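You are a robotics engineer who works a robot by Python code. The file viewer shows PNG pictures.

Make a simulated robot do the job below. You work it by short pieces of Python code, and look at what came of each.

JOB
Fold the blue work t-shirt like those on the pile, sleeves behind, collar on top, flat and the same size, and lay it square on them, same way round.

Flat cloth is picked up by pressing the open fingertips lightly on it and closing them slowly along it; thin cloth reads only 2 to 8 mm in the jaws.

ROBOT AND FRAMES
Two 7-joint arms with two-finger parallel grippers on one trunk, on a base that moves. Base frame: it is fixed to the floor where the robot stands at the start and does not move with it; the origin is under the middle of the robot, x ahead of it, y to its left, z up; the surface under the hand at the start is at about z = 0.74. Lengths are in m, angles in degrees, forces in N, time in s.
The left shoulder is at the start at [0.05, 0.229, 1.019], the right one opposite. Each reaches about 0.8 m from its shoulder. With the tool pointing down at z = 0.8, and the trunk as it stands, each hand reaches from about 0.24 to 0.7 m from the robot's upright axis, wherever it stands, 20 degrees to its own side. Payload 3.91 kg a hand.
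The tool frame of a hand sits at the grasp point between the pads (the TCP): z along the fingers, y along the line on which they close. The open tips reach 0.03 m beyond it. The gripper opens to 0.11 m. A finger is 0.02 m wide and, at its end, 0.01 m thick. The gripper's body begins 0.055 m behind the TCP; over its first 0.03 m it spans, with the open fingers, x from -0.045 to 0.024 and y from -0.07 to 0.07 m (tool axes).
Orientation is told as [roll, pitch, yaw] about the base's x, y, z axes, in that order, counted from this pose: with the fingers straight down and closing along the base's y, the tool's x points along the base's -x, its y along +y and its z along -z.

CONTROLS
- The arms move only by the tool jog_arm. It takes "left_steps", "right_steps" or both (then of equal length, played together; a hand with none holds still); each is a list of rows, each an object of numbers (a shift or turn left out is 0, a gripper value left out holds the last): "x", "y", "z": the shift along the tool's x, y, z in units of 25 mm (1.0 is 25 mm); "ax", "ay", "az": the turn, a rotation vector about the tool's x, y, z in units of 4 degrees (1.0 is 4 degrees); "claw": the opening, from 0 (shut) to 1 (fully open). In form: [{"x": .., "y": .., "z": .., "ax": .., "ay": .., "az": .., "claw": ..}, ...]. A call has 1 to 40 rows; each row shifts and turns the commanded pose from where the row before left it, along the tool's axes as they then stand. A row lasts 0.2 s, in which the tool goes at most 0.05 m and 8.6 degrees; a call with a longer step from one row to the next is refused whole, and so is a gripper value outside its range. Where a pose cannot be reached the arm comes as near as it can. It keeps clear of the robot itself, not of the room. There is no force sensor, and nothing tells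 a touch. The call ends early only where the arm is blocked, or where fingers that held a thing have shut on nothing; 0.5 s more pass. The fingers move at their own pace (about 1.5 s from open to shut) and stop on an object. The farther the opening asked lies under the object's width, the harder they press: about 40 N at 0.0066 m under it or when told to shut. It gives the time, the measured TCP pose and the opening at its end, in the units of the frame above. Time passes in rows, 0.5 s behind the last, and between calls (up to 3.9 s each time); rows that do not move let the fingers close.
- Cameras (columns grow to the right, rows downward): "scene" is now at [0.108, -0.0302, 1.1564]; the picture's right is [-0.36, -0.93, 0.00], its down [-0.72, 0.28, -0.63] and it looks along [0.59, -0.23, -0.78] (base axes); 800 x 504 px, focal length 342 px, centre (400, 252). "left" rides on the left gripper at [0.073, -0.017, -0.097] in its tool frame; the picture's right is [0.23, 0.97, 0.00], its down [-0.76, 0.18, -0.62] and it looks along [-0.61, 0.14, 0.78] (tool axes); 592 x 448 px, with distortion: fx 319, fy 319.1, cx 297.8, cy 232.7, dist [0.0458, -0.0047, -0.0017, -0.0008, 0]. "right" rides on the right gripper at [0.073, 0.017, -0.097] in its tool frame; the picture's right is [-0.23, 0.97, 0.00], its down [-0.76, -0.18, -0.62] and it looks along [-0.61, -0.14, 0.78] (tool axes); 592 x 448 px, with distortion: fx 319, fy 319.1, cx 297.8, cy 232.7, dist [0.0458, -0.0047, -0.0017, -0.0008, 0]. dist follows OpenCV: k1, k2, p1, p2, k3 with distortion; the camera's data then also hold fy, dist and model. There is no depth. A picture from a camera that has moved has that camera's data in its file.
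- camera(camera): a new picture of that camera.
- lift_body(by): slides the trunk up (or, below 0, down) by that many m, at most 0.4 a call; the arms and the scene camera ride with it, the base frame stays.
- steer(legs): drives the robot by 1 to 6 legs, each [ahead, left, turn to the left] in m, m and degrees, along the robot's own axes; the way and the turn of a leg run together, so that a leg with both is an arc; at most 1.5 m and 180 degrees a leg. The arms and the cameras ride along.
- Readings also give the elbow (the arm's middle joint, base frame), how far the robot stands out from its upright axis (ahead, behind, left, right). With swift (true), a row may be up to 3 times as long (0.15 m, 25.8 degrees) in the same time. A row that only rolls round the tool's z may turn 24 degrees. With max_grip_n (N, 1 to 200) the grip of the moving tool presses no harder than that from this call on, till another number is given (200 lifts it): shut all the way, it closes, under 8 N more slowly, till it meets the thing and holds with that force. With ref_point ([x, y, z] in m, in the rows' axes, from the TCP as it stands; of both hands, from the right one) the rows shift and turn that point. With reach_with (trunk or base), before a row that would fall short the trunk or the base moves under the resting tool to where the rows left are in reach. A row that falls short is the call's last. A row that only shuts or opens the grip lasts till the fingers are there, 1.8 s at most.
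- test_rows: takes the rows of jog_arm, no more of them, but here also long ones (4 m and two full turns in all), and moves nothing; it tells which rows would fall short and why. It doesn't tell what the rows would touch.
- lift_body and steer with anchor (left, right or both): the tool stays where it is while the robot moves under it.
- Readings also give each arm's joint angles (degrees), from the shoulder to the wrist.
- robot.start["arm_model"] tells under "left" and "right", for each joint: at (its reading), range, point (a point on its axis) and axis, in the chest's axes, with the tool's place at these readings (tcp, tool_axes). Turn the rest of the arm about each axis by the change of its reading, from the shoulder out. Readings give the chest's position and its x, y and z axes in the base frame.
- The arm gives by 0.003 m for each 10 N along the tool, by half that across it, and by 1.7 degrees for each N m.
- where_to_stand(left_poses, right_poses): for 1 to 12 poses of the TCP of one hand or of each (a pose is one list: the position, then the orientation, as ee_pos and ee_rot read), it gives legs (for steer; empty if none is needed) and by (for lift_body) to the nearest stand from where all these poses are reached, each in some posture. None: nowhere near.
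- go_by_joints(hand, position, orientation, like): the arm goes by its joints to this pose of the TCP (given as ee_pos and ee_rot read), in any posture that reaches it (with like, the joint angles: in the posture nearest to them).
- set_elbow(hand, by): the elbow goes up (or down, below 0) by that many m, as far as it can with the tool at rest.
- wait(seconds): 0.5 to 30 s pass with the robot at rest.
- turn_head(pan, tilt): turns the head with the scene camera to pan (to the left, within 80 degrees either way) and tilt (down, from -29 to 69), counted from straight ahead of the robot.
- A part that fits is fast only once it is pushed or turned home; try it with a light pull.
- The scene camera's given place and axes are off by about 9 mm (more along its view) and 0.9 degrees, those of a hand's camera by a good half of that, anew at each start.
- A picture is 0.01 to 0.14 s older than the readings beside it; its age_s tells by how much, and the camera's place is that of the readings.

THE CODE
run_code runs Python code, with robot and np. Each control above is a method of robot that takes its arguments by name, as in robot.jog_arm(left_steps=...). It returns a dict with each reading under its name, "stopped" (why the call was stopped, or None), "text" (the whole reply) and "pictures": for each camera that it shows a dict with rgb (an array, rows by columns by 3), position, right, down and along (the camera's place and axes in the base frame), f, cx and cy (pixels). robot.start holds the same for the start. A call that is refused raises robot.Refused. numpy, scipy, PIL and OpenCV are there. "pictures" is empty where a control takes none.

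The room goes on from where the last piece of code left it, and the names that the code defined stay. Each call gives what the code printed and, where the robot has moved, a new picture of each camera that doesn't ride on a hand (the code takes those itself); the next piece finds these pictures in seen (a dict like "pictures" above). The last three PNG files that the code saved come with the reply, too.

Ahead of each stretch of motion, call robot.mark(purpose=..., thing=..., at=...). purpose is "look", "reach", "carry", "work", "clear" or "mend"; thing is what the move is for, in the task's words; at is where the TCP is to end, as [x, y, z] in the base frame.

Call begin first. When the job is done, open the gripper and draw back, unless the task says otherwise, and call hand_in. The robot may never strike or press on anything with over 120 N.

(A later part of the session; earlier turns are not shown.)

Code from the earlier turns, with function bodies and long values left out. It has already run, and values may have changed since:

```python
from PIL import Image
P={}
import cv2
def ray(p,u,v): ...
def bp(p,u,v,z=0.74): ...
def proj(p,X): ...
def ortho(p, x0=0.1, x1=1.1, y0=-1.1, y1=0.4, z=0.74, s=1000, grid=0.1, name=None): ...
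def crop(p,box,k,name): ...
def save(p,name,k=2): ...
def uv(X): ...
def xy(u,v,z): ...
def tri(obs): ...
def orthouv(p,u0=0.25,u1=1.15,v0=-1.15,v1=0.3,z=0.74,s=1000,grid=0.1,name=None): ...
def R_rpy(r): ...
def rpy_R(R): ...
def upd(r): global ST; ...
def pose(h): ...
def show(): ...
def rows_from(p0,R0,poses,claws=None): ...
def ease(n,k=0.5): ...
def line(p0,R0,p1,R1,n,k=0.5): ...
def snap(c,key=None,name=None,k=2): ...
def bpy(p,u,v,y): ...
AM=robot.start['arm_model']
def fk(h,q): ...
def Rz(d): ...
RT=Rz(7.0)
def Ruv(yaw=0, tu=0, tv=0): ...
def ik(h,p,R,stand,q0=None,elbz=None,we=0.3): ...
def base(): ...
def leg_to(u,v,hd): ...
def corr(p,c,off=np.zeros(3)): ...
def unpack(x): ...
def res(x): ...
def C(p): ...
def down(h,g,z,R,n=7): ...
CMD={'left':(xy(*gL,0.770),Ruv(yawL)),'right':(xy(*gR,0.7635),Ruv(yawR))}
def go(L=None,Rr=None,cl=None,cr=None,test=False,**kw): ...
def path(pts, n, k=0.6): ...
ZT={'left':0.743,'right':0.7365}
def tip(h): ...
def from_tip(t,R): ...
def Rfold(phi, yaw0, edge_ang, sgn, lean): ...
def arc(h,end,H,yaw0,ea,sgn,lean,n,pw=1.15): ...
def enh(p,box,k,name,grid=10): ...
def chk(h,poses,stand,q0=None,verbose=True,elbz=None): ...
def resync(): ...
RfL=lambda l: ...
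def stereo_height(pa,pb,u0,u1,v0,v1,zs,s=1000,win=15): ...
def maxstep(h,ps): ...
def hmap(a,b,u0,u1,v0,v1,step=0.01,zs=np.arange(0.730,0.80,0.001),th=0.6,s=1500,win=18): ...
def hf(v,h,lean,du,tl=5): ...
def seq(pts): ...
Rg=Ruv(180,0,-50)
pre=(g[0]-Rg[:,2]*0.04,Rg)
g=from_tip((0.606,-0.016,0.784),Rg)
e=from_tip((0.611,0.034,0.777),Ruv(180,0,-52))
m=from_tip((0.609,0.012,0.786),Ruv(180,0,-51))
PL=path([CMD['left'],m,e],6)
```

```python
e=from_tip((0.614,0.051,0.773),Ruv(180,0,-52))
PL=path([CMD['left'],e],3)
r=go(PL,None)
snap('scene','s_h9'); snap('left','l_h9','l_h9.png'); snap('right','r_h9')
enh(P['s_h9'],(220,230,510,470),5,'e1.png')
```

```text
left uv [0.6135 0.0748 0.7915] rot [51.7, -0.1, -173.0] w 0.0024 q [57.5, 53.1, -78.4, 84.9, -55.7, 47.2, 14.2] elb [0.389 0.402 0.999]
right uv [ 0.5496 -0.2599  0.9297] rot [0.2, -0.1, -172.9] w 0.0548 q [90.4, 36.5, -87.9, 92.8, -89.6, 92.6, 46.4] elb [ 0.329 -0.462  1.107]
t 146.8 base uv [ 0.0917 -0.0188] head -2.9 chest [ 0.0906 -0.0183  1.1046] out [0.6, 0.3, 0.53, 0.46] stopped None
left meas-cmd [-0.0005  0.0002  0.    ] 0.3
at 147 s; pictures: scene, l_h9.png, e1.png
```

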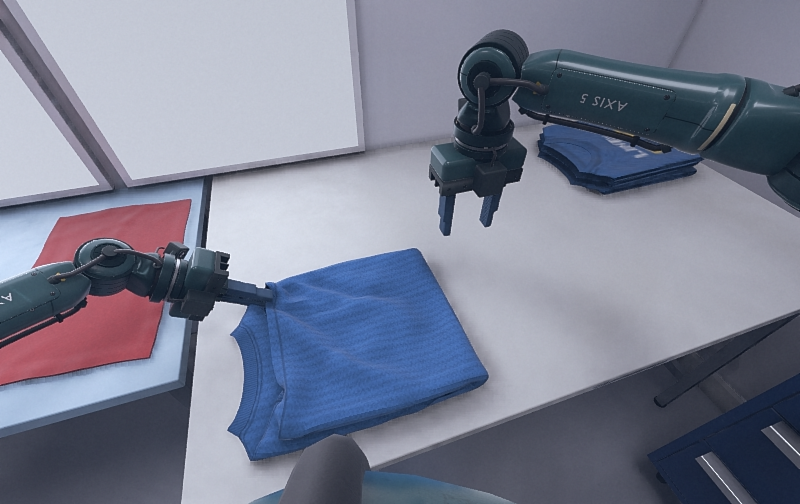

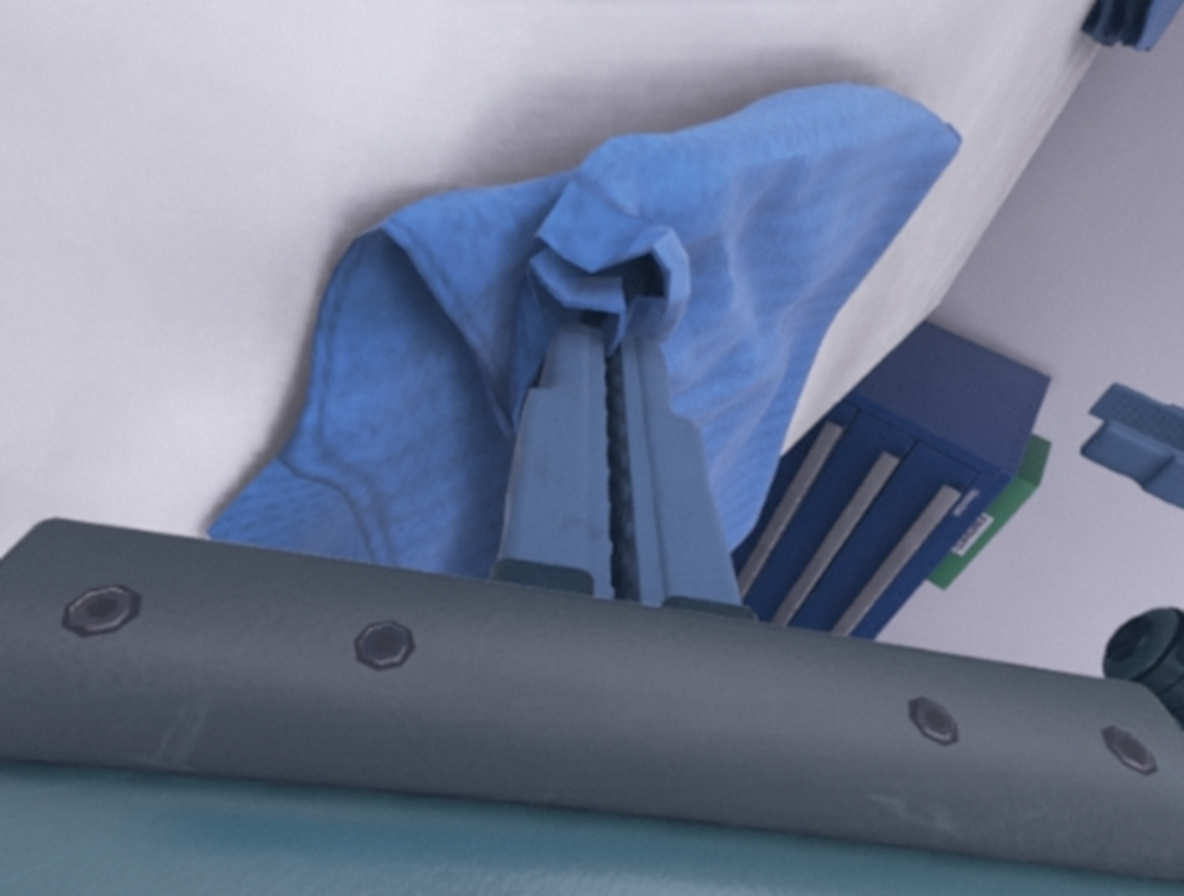

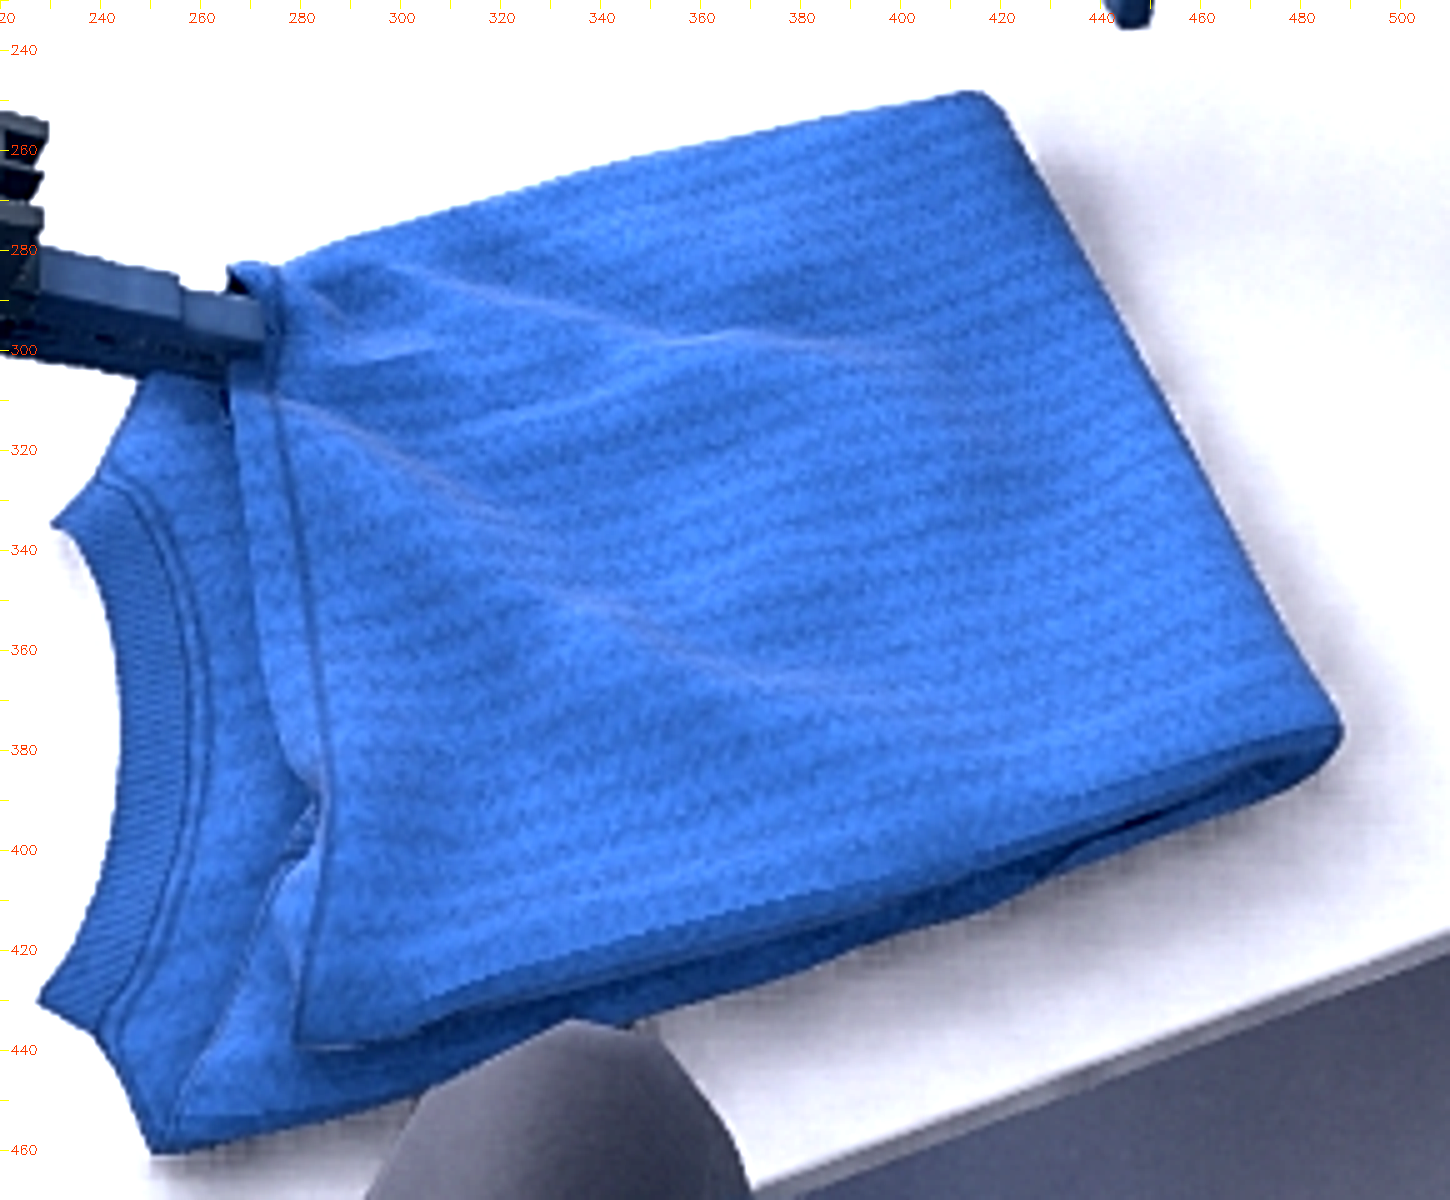

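```python
def big(p,box,k,name,g=1.8,grid=10):
    im=Image.fromarray(p['rgb']).crop(box); im=im.resize((im.width*k,im.height*k),Image.BICUBIC)
    a=np.clip(np.array(im).astype(float)*g,0,255).astype(np.uint8).copy()
    for x in range(-(-box[0]//grid)*grid,box[2],grid):
        c=int((x-box[0])*k); cv2.line(a,(c,0),(c,8),(255,255,0),1)
        if x%(2*grid)==0: cv2.putText(a,str(x),(c-12,22),0,0.45,(255,60,0),1)
    for y in range(-(-box[1]//grid)*grid,box[3],grid):
        c=int((y-box[1])*k); cv2.line(a,(0,c),(8,c),(255,255,0),1)
        if y%(2*grid)==0: cv2.putText(a,str(y),(10,c+4),0,0.45,(255,60,0),1)
    Image.fromarray(a).save(name)
big(P['s_h9'],(620,340,800,504),6,'c1.png')
big(P['s_h1'],(520,300,800,504),5,'c2.png')
big(P['r_h2'],(470,60,592,290),5,'c3.png')
```

```text
at 147 s; pictures: c1.png, c2.png, c3.png
```

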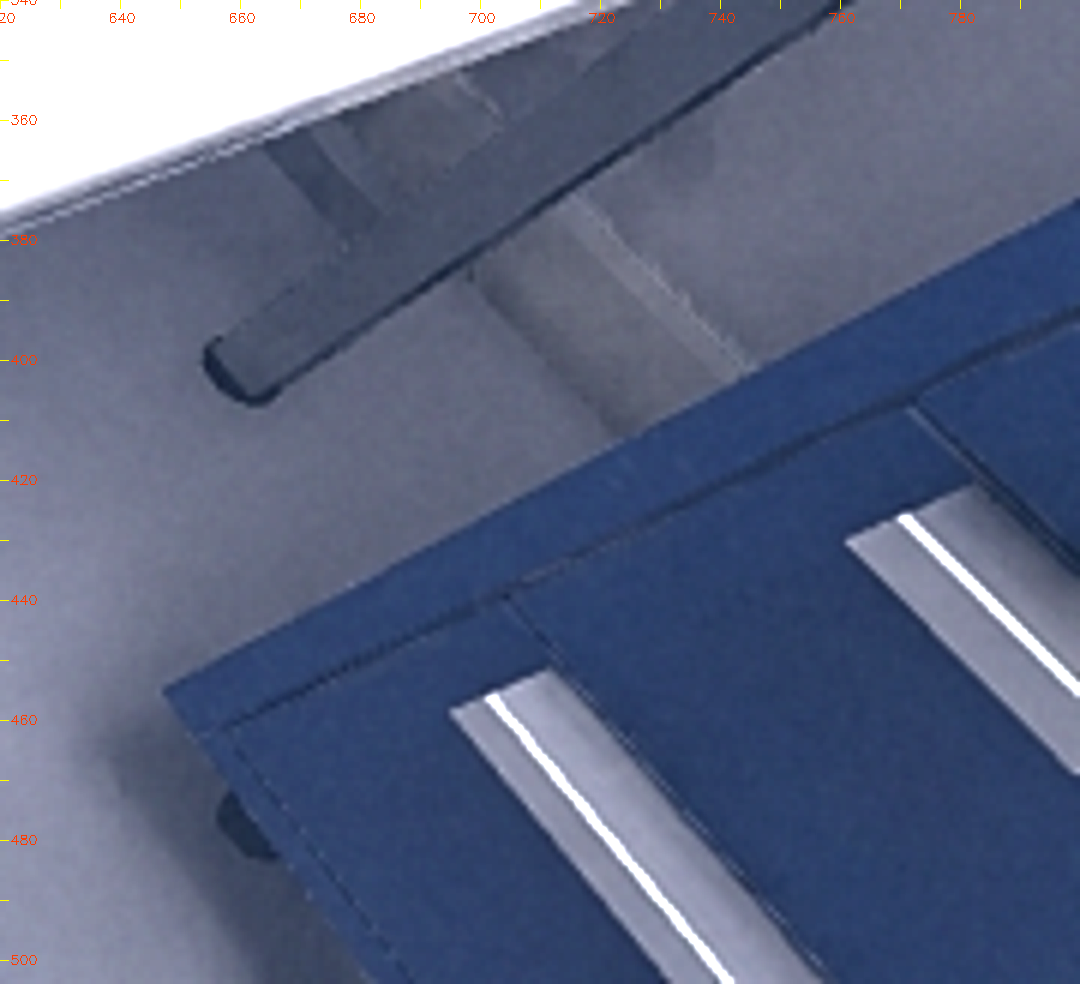

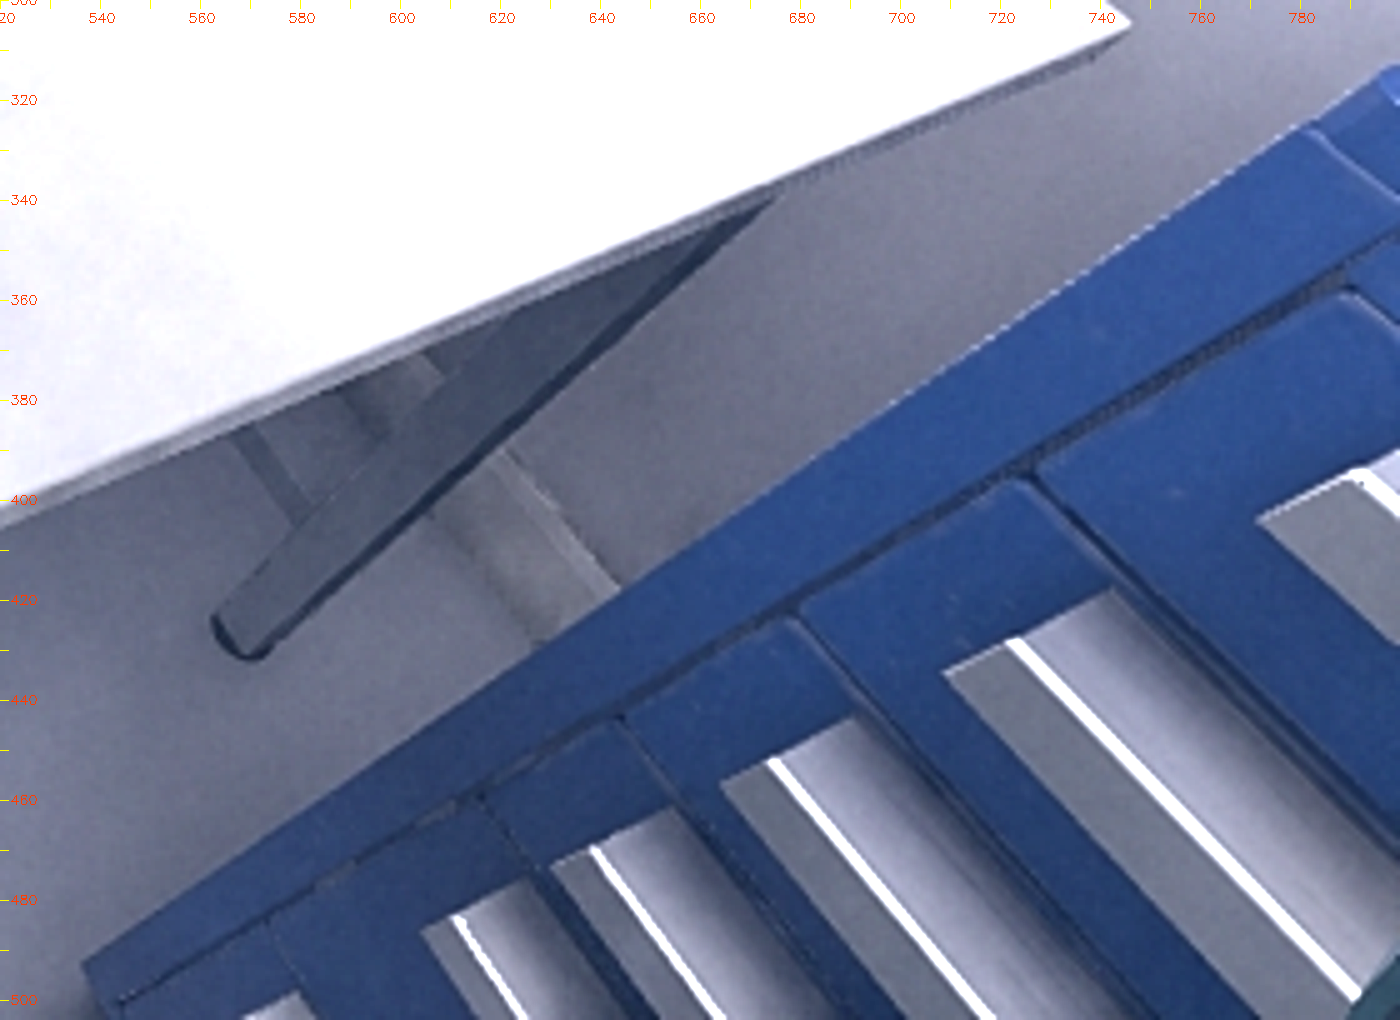

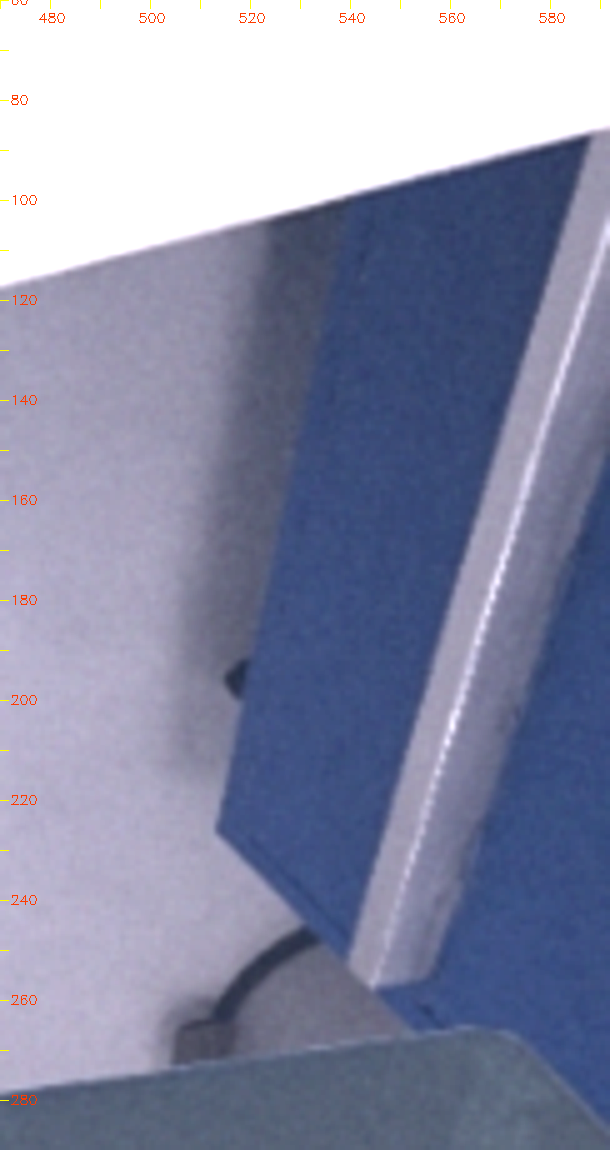

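```python
A=C(P['s_h9']);B=C(P['s_h1'])
for n,a,b in [('corner',(647,455),(536.5,492)),('h2 tip',(761,430),(604,485)),('h2 ridge',(770.5,426),(611,483)),('h1 root',(711,451.5),(578,498.5)),('leg',(660,405),(568,430))]:
    X,e=tri([(A,*a),(B,*b)]); print(n,uv(X).round(3),e)
print(uv(A['position']),uv(B['position']))
print(uv(bp(C(P['r_h2']),513,226,0.09)))
print(AM['left']['point'],AM['left']['axis'])
```

```text
corner [ 0.257 -0.827  0.115] [array([-0.4, -0.5]), array([0.3, 0.6])]
h2 tip [ 0.209 -0.792  0.522] [array([-0.8, -0.8]), array([0.7, 1. ])]
h2 ridge [ 0.208 -0.794  0.544] [array([-0.4, -0.4]), array([0.4, 0.5])]
h1 root [ 0.208 -0.819  0.343] [array([-0.4, -0.4]), array([0.3, 0.5])]
leg [ 0.371 -1.077 -0.003] [array([-0. , -0.1]), array([0.1, 0. ])]
[ 0.2138538  -0.0491737   1.23796738] [ 0.21564816 -0.40717264  1.23566843]
[-0.46032715 -0.84675776  0.09      ]
[[0.05, 0.1646, 0.0], [0.05, 0.229, 0.0], [0.1148, 0.2711, 0.0517], [0.2769, 0.3525, 0.1726], [0.3524, 0.2946, 0.196], [0.4887, 0.1453, 0.223], [0.489, 0.1453, 0.168]] [[0.0, -1.0, 0.0], [-0.6231, 0.0, 0.7821], [-0.6973, -0.453, -0.5555], [0.4769, 0.2854, -0.8313], [-0.6682, 0.7321, -0.132], [0.7382, 0.6746, 0.0045], [-0.0048, -0.0015, 1.0]]
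at 147 s; pictures: none, as the robot has not moved
```

```python
def Rlay(yaw,tu,psi): return RT@Rz(-psi)@RT.T@Ruv(yaw,tu,0)   # fingers lean tu toward +u, then swung psi toward -v
stA=(0.145,-0.14,-9,1.10)
for h,yaw,vv in(('left',90,0.02),('right',270,-0.195)):
    q={'left':[83,28,-104,76,-86,75,-37],'right':[80,11,-100,61,-88,80,-45]}[h]
    for t,tu in[((0.65,vv,0.80),-8),((0.645,vv,0.745),-8),((0.62,vv,0.745),-16),((0.61,vv,0.9),10),((0.60,vv,1.07),40)]:
        q,e,ea,el=ik(h,*from_tip(t,Ruv(yaw,tu,0)),stA,q0=np.array(q,float)); print(h,t,tu,q.round(0),round(e,3),round(ea,1))
def maxu(h,yaw,v,z,tu,psi,st,q0):
    best=None;q=np.array(q0,float)
    for u in np.arange(0.80,1.02,0.005):
        q2,e,ea,el=ik(h,*from_tip((u,v,z),Rlay(yaw,tu,psi)),st,q0=q)
        if e<0.001 and ea<0.5 and q2[3]>12: best=(round(float(u),3),q2.round(0)); q=q2
        else: break
    return best
for hd,bu in[(-10,0.192),(-15,0.18),(-20,0.167)]:
    st=(bu,-0.52,hd,1.08)
    for psi in(10,20,30):
        print(hd,psi,'L',maxu('left',90,-0.80,1.06,85,psi,st,[100,-15,-90,50,-140,70,0]),'R',maxu('right',270,-1.012,1.06,85,psi/2,st,[94,41,-82,57,-102,26,-81]))
```

```text
left (0.65, 0.02, 0.8) -8 [  89.   45. -104.   89.  -84.   81.  -37.] 0.0 0.0
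left (0.645, 0.02, 0.745) -8 [  84.   43. -106.   87.  -87.   75.  -38.] 0.0 0.0
left (0.62, 0.02, 0.745) -16 [  82.   42. -105.   85.  -81.   79.  -40.] 0.0 0.0
left (0.61, 0.02, 0.9) 10 [ 99.  57. -97. 118. -95.  84. -19.] 0.0 0.0
left (0.6, 0.02, 1.07) 40 [ 117.   61.  -86.  134. -101.   95.  -10.] 0.0 0.0
right (0.65, -0.195, 0.8) -8 [ 84.  -0. -97.  56. -85.  86. -43.] 0.0 0.0
right (0.645, -0.195, 0.745) -8 [  79.   -2. -100.   53.  -87.   81.  -44.] 0.0 0.0
right (0.62, -0.195, 0.745) -16 [ 78.  -3. -99.  50. -83.  87. -47.] 0.0 0.0
right (0.61, -0.195, 0.9) 10 [ 94.  13. -92.  93. -96.  86. -19.] 0.0 0.0
right (0.6, -0.195, 1.07) 40 [ 110.   18.  -83.  112. -107.   92.   -5.] 0.0 0.0
-10 10 L (0.86, array([  96.,  -22., -103.,   41., -163.,   62.,    4.])) R (0.98, array([  85.,   20.,  -56.,   18.,  -75.,   14., -137.]))
-10 20 L (0.92, array([  93.,  -22., -102.,   25., -163.,   37.,   -2.])) R (0.985, array([  86.,   19.,  -67.,   18.,  -94.,    9., -108.]))
-10 30 L (0.94, array([  95.,  -21., -116.,   19., -150.,   18.,   -1.])) R (0.875, array([  57.,   37.,  -29.,   76., -163.,   38.,  -60.]))
-15 10 L (0.91, array([  93.,  -22., -102.,   23., -163.,   49.,   -1.])) R (0.945, array([  84.,   17.,  -58.,   22.,  -81.,   14., -130.]))
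-15 20 L (0.94, array([  93.,  -19., -109.,   19., -156.,   32.,   -2.])) R (0.95, array([  86.,   17.,  -71.,   22., -104.,    8.,  -94.]))
-15 30 L (0.955, array([  94.,  -17., -119.,   16., -146.,   15.,   -2.])) R (0.845, array([  59.,   32.,  -33.,   76., -163.,   37.,  -60.]))
-20 10 L (0.93, array([  93.,  -19., -108.,   16., -157.,   44.,   -1.])) R (0.915, array([  86.,    8.,  -52.,   14.,  -74.,   16., -144.]))
-20 20 L (0.955, array([  93.,  -14., -111.,   17., -154.,   29.,   -2.])) R (0.92, array([  87.,    8.,  -62.,   14.,  -88.,   10., -120.]))
-20 30 L (0.965, array([  96.,   -9., -124.,   20., -148.,   16.,    4.])) R (0.92, array([  84.,    8.,  -57.,   20., -144.,   11.,  -69.]))
at 147 s; pictures: none, as the robot has not moved
```

```python
pl,Rl=CMD['left']
L1=(pl-Rl[:,2]*0.032,Rl)
Lh=from_tip((0.60,0.135,0.865),Ruv(100,0,-3))
PL=[CMD['left']]*2+path([CMD['left'],L1,Lh],18)
print(maxstep('left',PL))
t=robot.test_rows(left_steps=rows_from(*CMD['left'],PL)); print(t['text'])
if 'every row is in reach' in t['text']:
    robot.mark(purpose='clear',thing='t-shirt hem',at=[float(x) for x in Lh[0]])
    r=go(PL,None,[0.14]*8+[0.55]*12)
    snap('scene','s_i0'); 
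    robot.mark(purpose='reach',thing='far edge of the folded t-shirt',at=[float(x) for x in xy(0.645,0.02,0.775)])
    r=upd(robot.steer(legs=[leg_to(0.15,-0.135,-8)],anchor='right')); resync(); show()
    snap('scene','s_i1'); snap('left','l_i1','l_i1.png'); snap('right','r_i1')
    orthouv(C(P['s_i1']),0.3,0.8,-0.4,0.2,z=0.755,s=1600,grid=0.05,name='o1.png')
```

```text
(np.float64(0.0108), np.float64(7.8))
every row is in reach
left uv [0.6004 0.1369 0.8948] rot [0.6, 2.8, 107.2] w 0.061 q [85.3, 51.4, -86.9, 99.4, -91.3, 87.5, -22.1] elb [0.424 0.389 1.086]
right uv [ 0.5497 -0.2599  0.9296] rot [0.2, -0.1, -172.9] w 0.0548 q [90.6, 36.5, -87.8, 92.8, -89.4, 92.8, 46.3] elb [ 0.329 -0.462  1.106]
t 151.7 base uv [ 0.0917 -0.0188] head -2.9 chest [ 0.0906 -0.0183  1.1022] out [0.6, 0.3, 0.52, 0.46] stopped None
left meas-cmd [ 0.0004  0.0003 -0.0002] 0.3
left uv [0.6534 0.0361 0.895 ] rot [0.7, 2.9, 109.0] w 0.061 q [85.3, 51.4, -86.9, 99.4, -91.3, 87.5, -22.0] elb [0.469 0.284 1.086]
right uv [ 0.5492 -0.2613  0.9298] rot [-0.1, 0.1, -173.2] w 0.0548 q [91.2, 28.4, -88.2, 106.3, -88.4, 91.9, 70.1] elb [ 0.427 -0.536  1.109]
t 155.1 base uv [ 0.1463 -0.1383] head -1.1 chest [ 0.1487 -0.1339  1.1023] out [0.54, 0.3, 0.52, 0.42] stopped None
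at 155 s; pictures: scene, l_i1.png, o1.png
```

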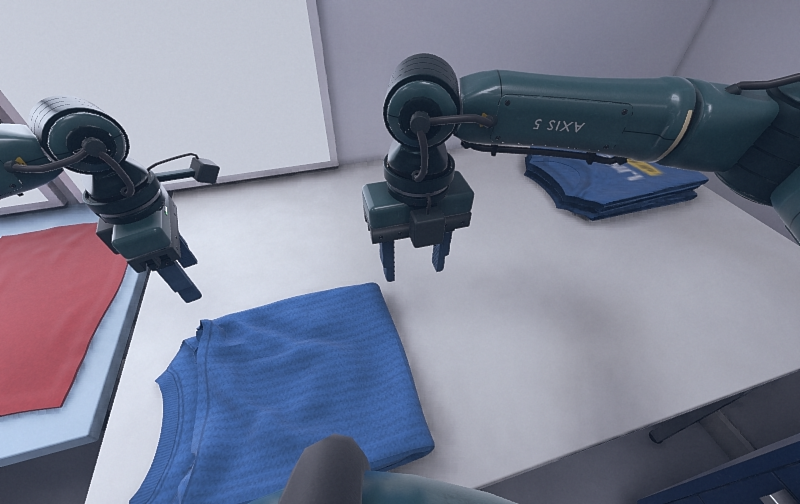

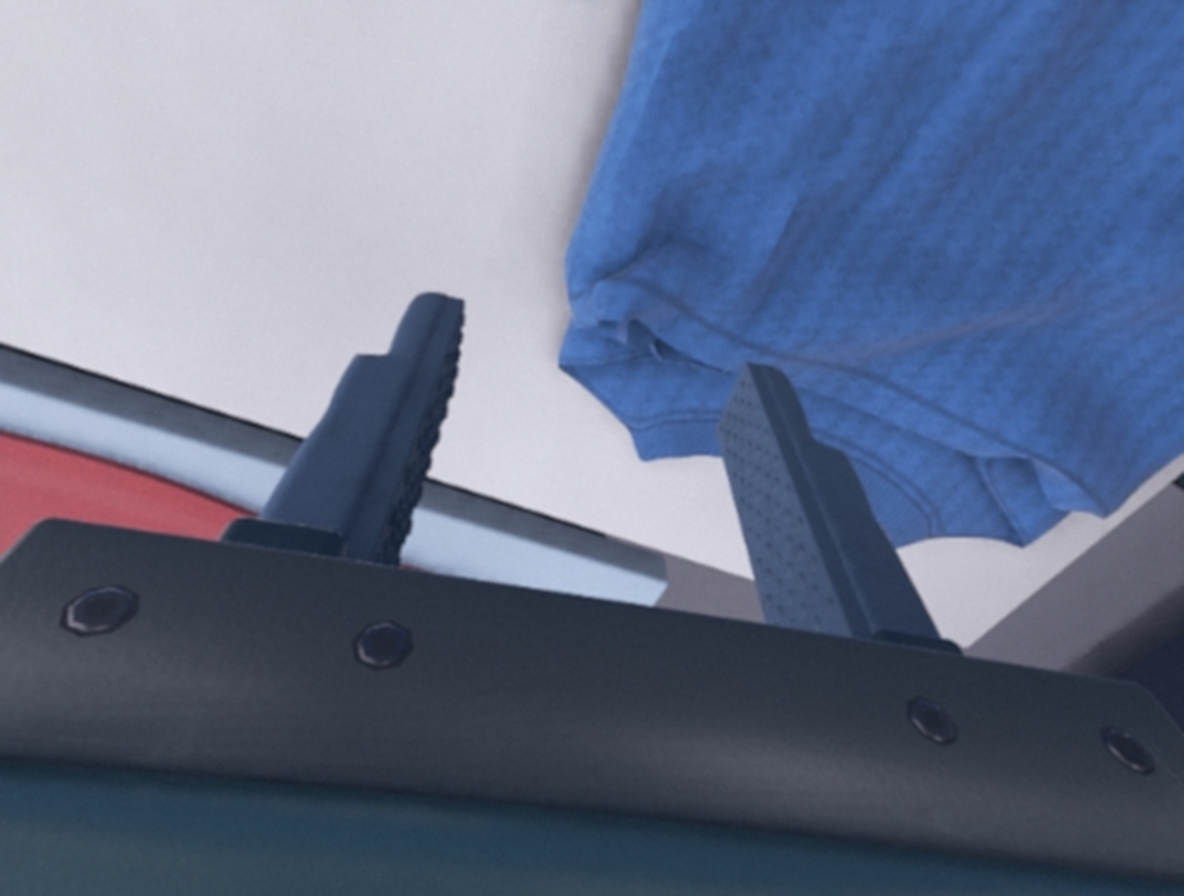

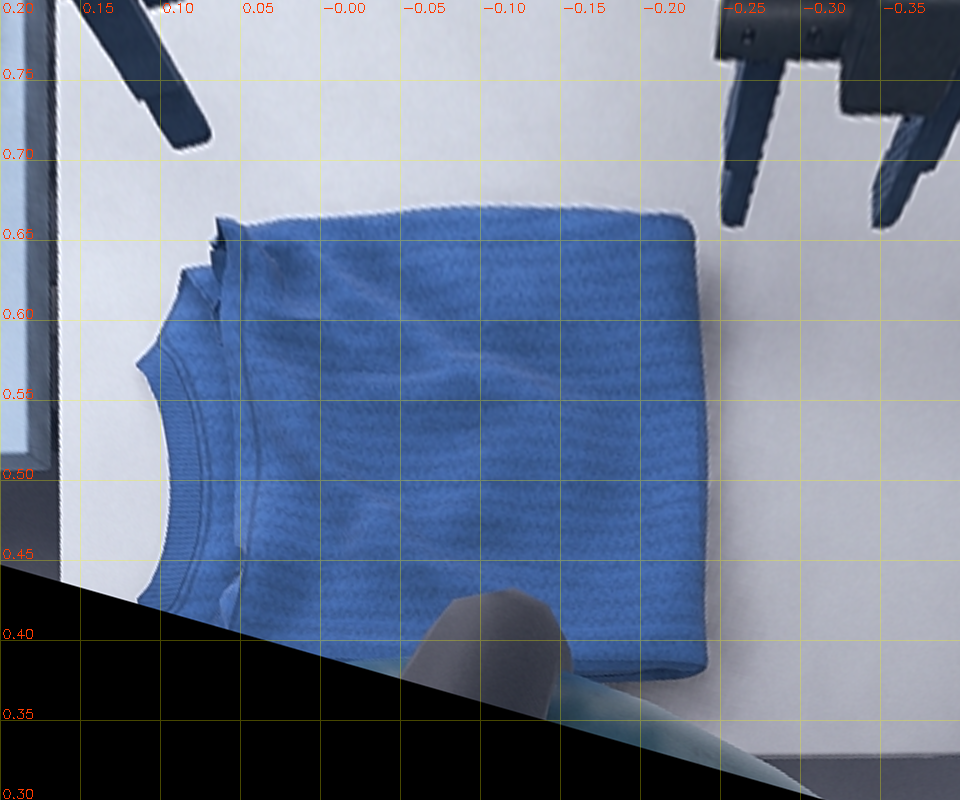

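```python
Lp=from_tip((0.647,0.018,0.815),Ruv(90,-8,0)); Rp=from_tip((0.655,-0.195,0.81),Ruv(270,-8,0))
Rm=from_tip((0.61,-0.235,0.87),Ruv(225,-4,0))
n=15
PL=path([CMD['left'],Lp],n); PR=path([CMD['right'],Rm,Rp],n)
print(maxstep('left',PL),maxstep('right',PR))
t=robot.test_rows(left_steps=rows_from(*CMD['left'],PL),right_steps=rows_from(*CMD['right'],PR)); print(t['text'])
if 'every row is in reach' in t['text']:
    r=go(PL,PR,0.55,0.55)
    snap('scene','s_i2'); snap('left','l_i2','l_i2.png'); snap('right','r_i2','r_i2.png')
    a=orthouv(C(P['l_i2']),0.55,0.72,-0.08,0.14,z=0.755,s=3000,grid=0.02); b=orthouv(C(P['r_i2']),0.55,0.72,-0.30,-0.08,z=0.755,s=3000,grid=0.02)
    Image.fromarray(np.hstack([a,b])).save('o1.png')
```

```text
(np.float64(0.0048), np.float64(1.3)) (np.float64(0.0138), np.float64(8.3))
every row is in reach
left uv [0.6509 0.0179 0.8445] rot [8.1, -0.2, 97.2] w 0.061 q [80.9, 43.9, -89.6, 90.6, -90.1, 89.0, -35.1] elb [0.491 0.251 1.065]
right uv [ 0.6588 -0.1949  0.8398] rot [-8.2, -0.1, -83.3] w 0.061 q [82.2, 2.2, -91.5, 57.9, -89.6, 89.9, -42.1] elb [ 0.471 -0.403  1.06 ]
t 158.6 base uv [ 0.1463 -0.1384] head -1.1 chest [ 0.1486 -0.134   1.1023] out [0.59, 0.3, 0.49, 0.3] stopped None
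left meas-cmd [-0.0002 -0.0001 -0.0002] 0.3
right meas-cmd [-0.0004  0.0001  0.0001] 0.4
at 159 s; pictures: scene, l_i2.png, r_i2.png, o1.png
```

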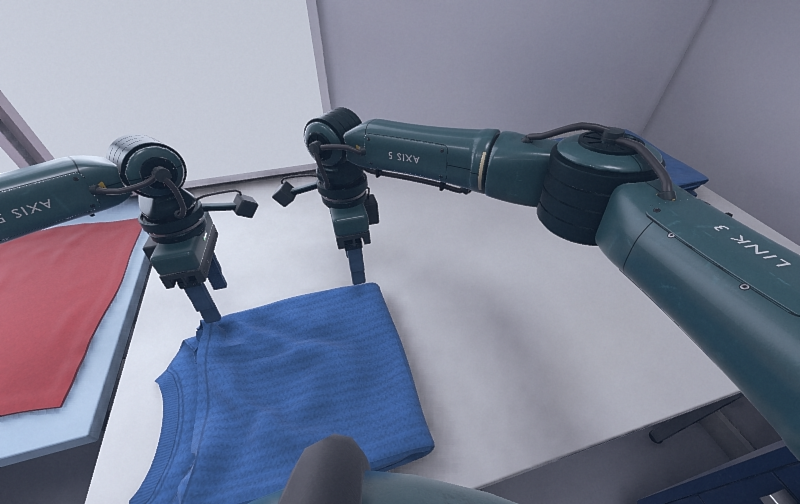

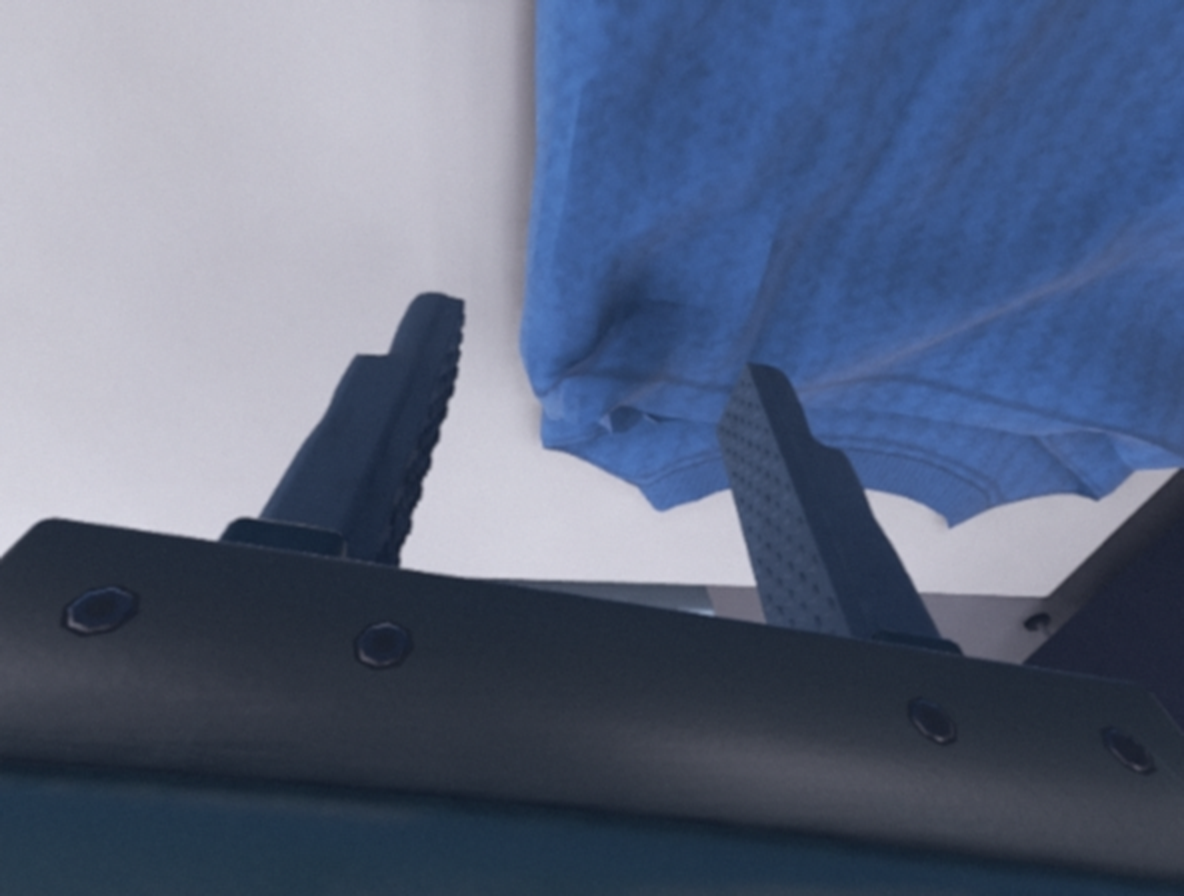

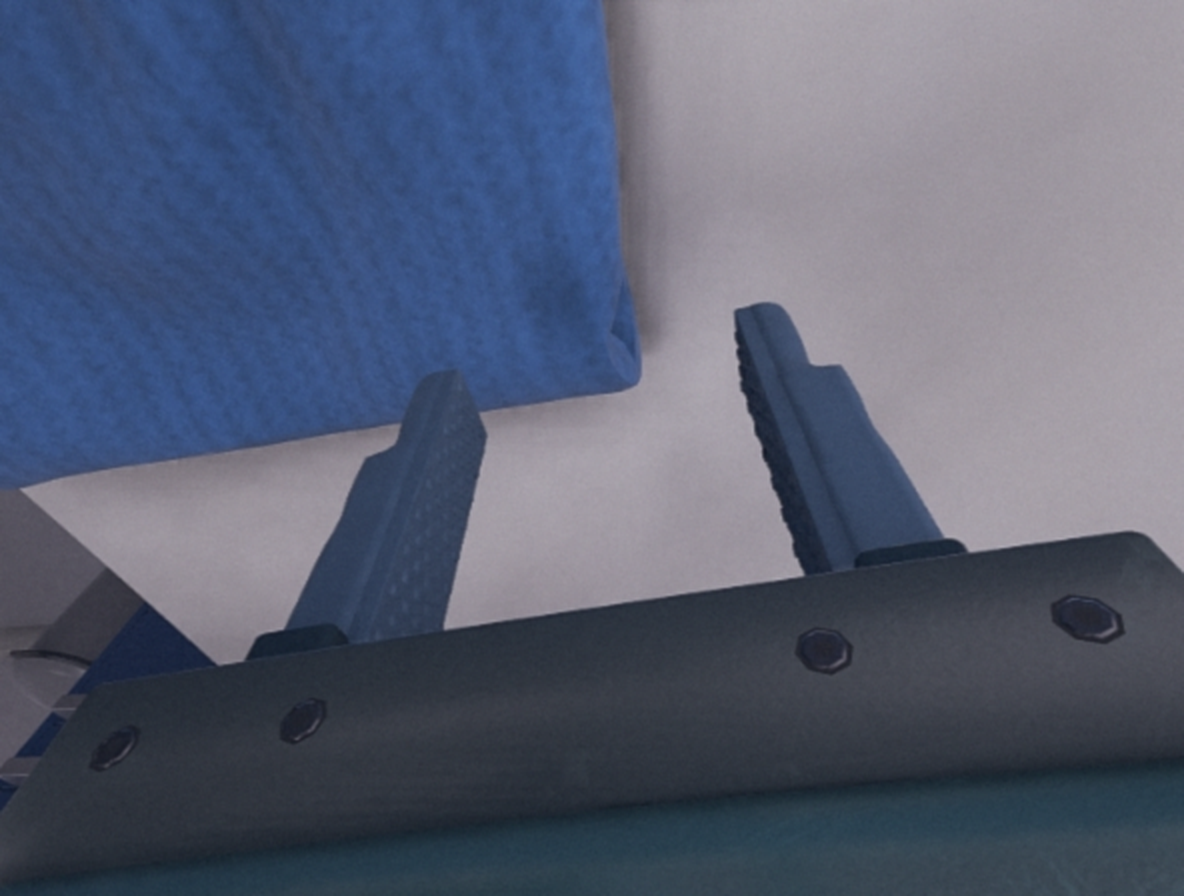

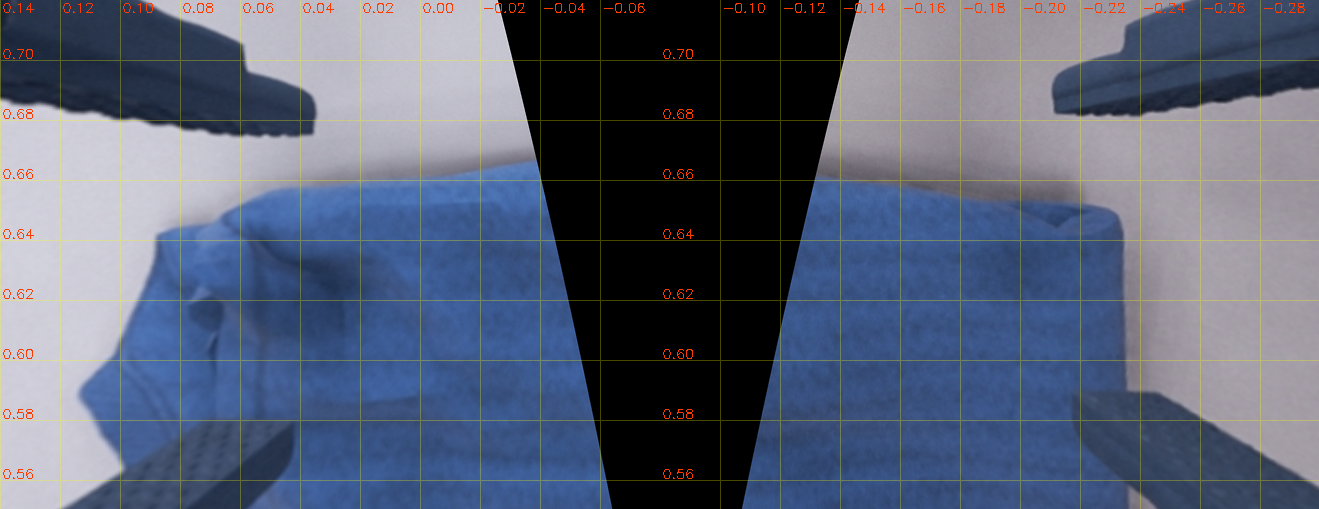

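```python
def pinch_pose(ui,v,zt,yaw,w,al):
    # ui: inner finger's pad at its tip; outer finger's outer corner at height zt; tilt al (outer finger lowest)
    a=np.radians(al); return from_tip((ui+w/2*np.cos(a),v,zt+(w/2+0.008)*np.sin(a)),Ruv(yaw,-al,0))
Lg=pinch_pose(0.610,0.018,ZT['left']-0.002,90,0.061,8); Rg_=pinch_pose(0.610,-0.193,ZT['right']-0.002,270,0.061,8)
Lm=(Lg[0]+[0,0,0.04],Lg[1]); Rm=(Rg_[0]+[0,0,0.04],Rg_[1])
PL=path([CMD['left'],Lm,Lg],7); PR=path([CMD['right'],Rm,Rg_],7)
r=go(PL,PR)
snap('scene','s_i3'); snap('left','l_i3','l_i3.png'); snap('right','r_i3','r_i3.png')
```

```text
left uv [0.6444 0.018  0.7767] rot [8.0, -0.2, 97.1] w 0.061 q [74.2, 42.5, -92.1, 87.9, -94.8, 81.8, -36.0] elb [0.489 0.245 1.036]
right uv [ 0.6443 -0.193   0.7717] rot [-8.1, 0.0, -82.9] w 0.0608 q [75.8, 1.9, -94.8, 57.5, -93.1, 83.4, -42.0] elb [ 0.465 -0.401  1.025]
t 160.5 base uv [ 0.1463 -0.1384] head -1.1 chest [ 0.1482 -0.1341  1.1027] out [0.58, 0.3, 0.49, 0.3] stopped None
left meas-cmd [0.     0.     0.0006] 0.2
right meas-cmd [-0.0001  0.      0.0021] 0.1
at 161 s; pictures: scene, l_i3.png, r_i3.png
```

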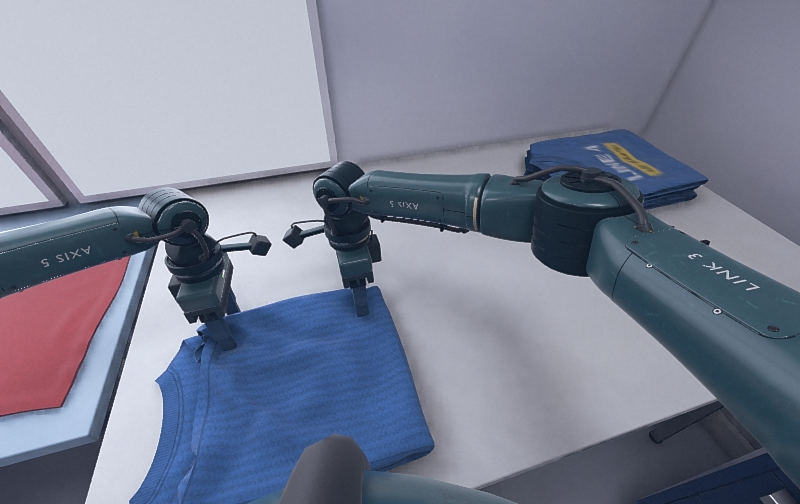

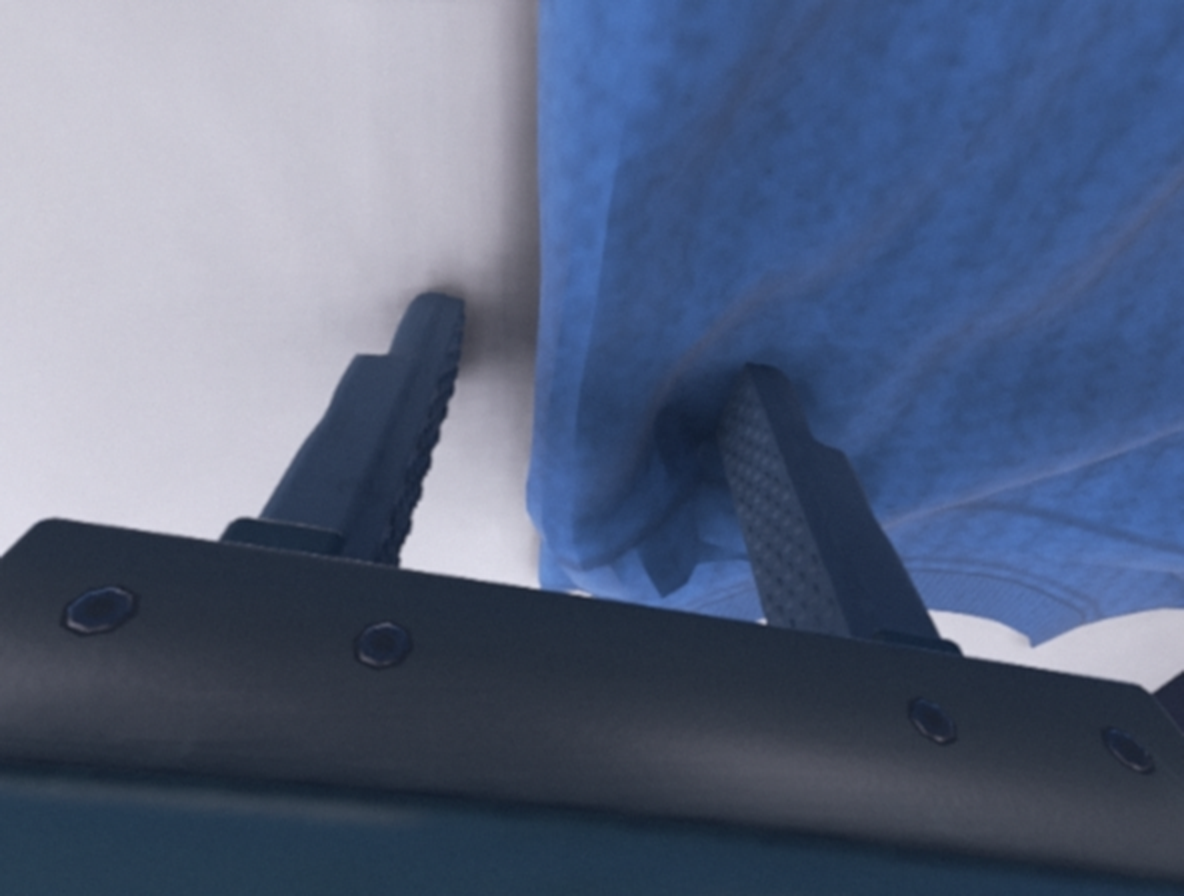

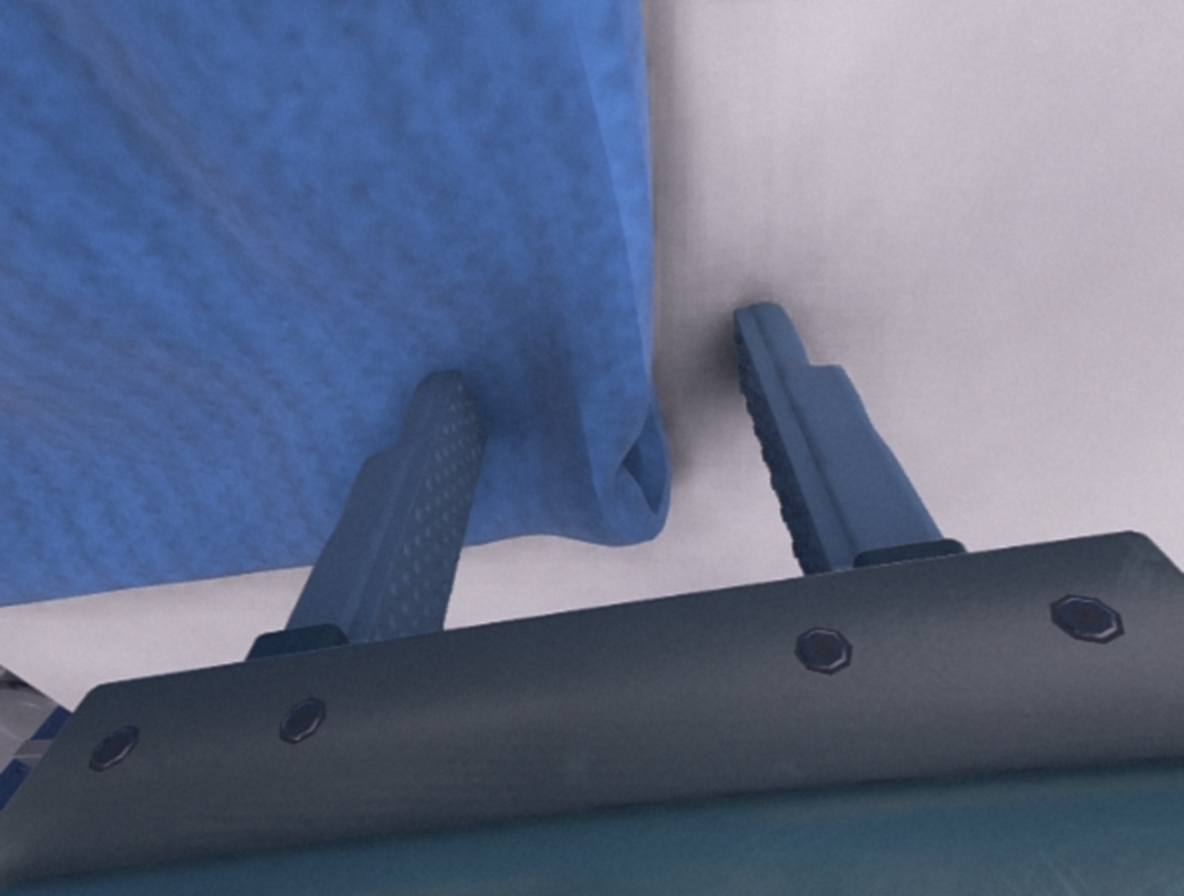

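```python
st=[(0.054,8.4),(0.047,9.2),(0.040,10.2),(0.033,11.6),(0.027,13)]
PL=[pinch_pose(0.610,0.018,ZT['left']-0.0027,90,w,a) for w,a in st]
PR=[pinch_pose(0.610,-0.193,ZT['right']-0.0012,270,w,a) for w,a in st]
cl=[0.061/0.11]+[w/0.11 for w,a in st]
robot.mark(purpose='reach',thing='far edge of the folded t-shirt',at=[float(x) for x in PL[-1][0]])
r=go(PL+[PL[-1]],PR+[PR[-1]],cl,cl)
snap('scene','s_i4'); snap('left','l_i4','l_i4.png'); snap('right','r_i4','r_i4.png')
```

```text
left uv [0.6295 0.0178 0.7762] rot [12.8, 0.1, 97.1] w 0.0254 q [73.6, 42.4, -91.7, 87.5, -91.2, 84.3, -36.9] elb [0.488 0.244 1.033]
right uv [ 0.6301 -0.1925  0.7715] rot [-13.0, -0.1, -83.0] w 0.0259 q [75.2, 1.4, -94.3, 56.4, -90.3, 86.9, -42.8] elb [ 0.464 -0.399  1.022]
t 162.3 base uv [ 0.1462 -0.1384] head -1.1 chest [ 0.1482 -0.1341  1.1025] out [0.58, 0.3, 0.49, 0.3] stopped None
left meas-cmd [-0.0004 -0.0002  0.0018] 0.2
right meas-cmd [0.0002 0.0005 0.0021] 0.1
at 163 s; pictures: scene, l_i4.png, r_i4.png
```

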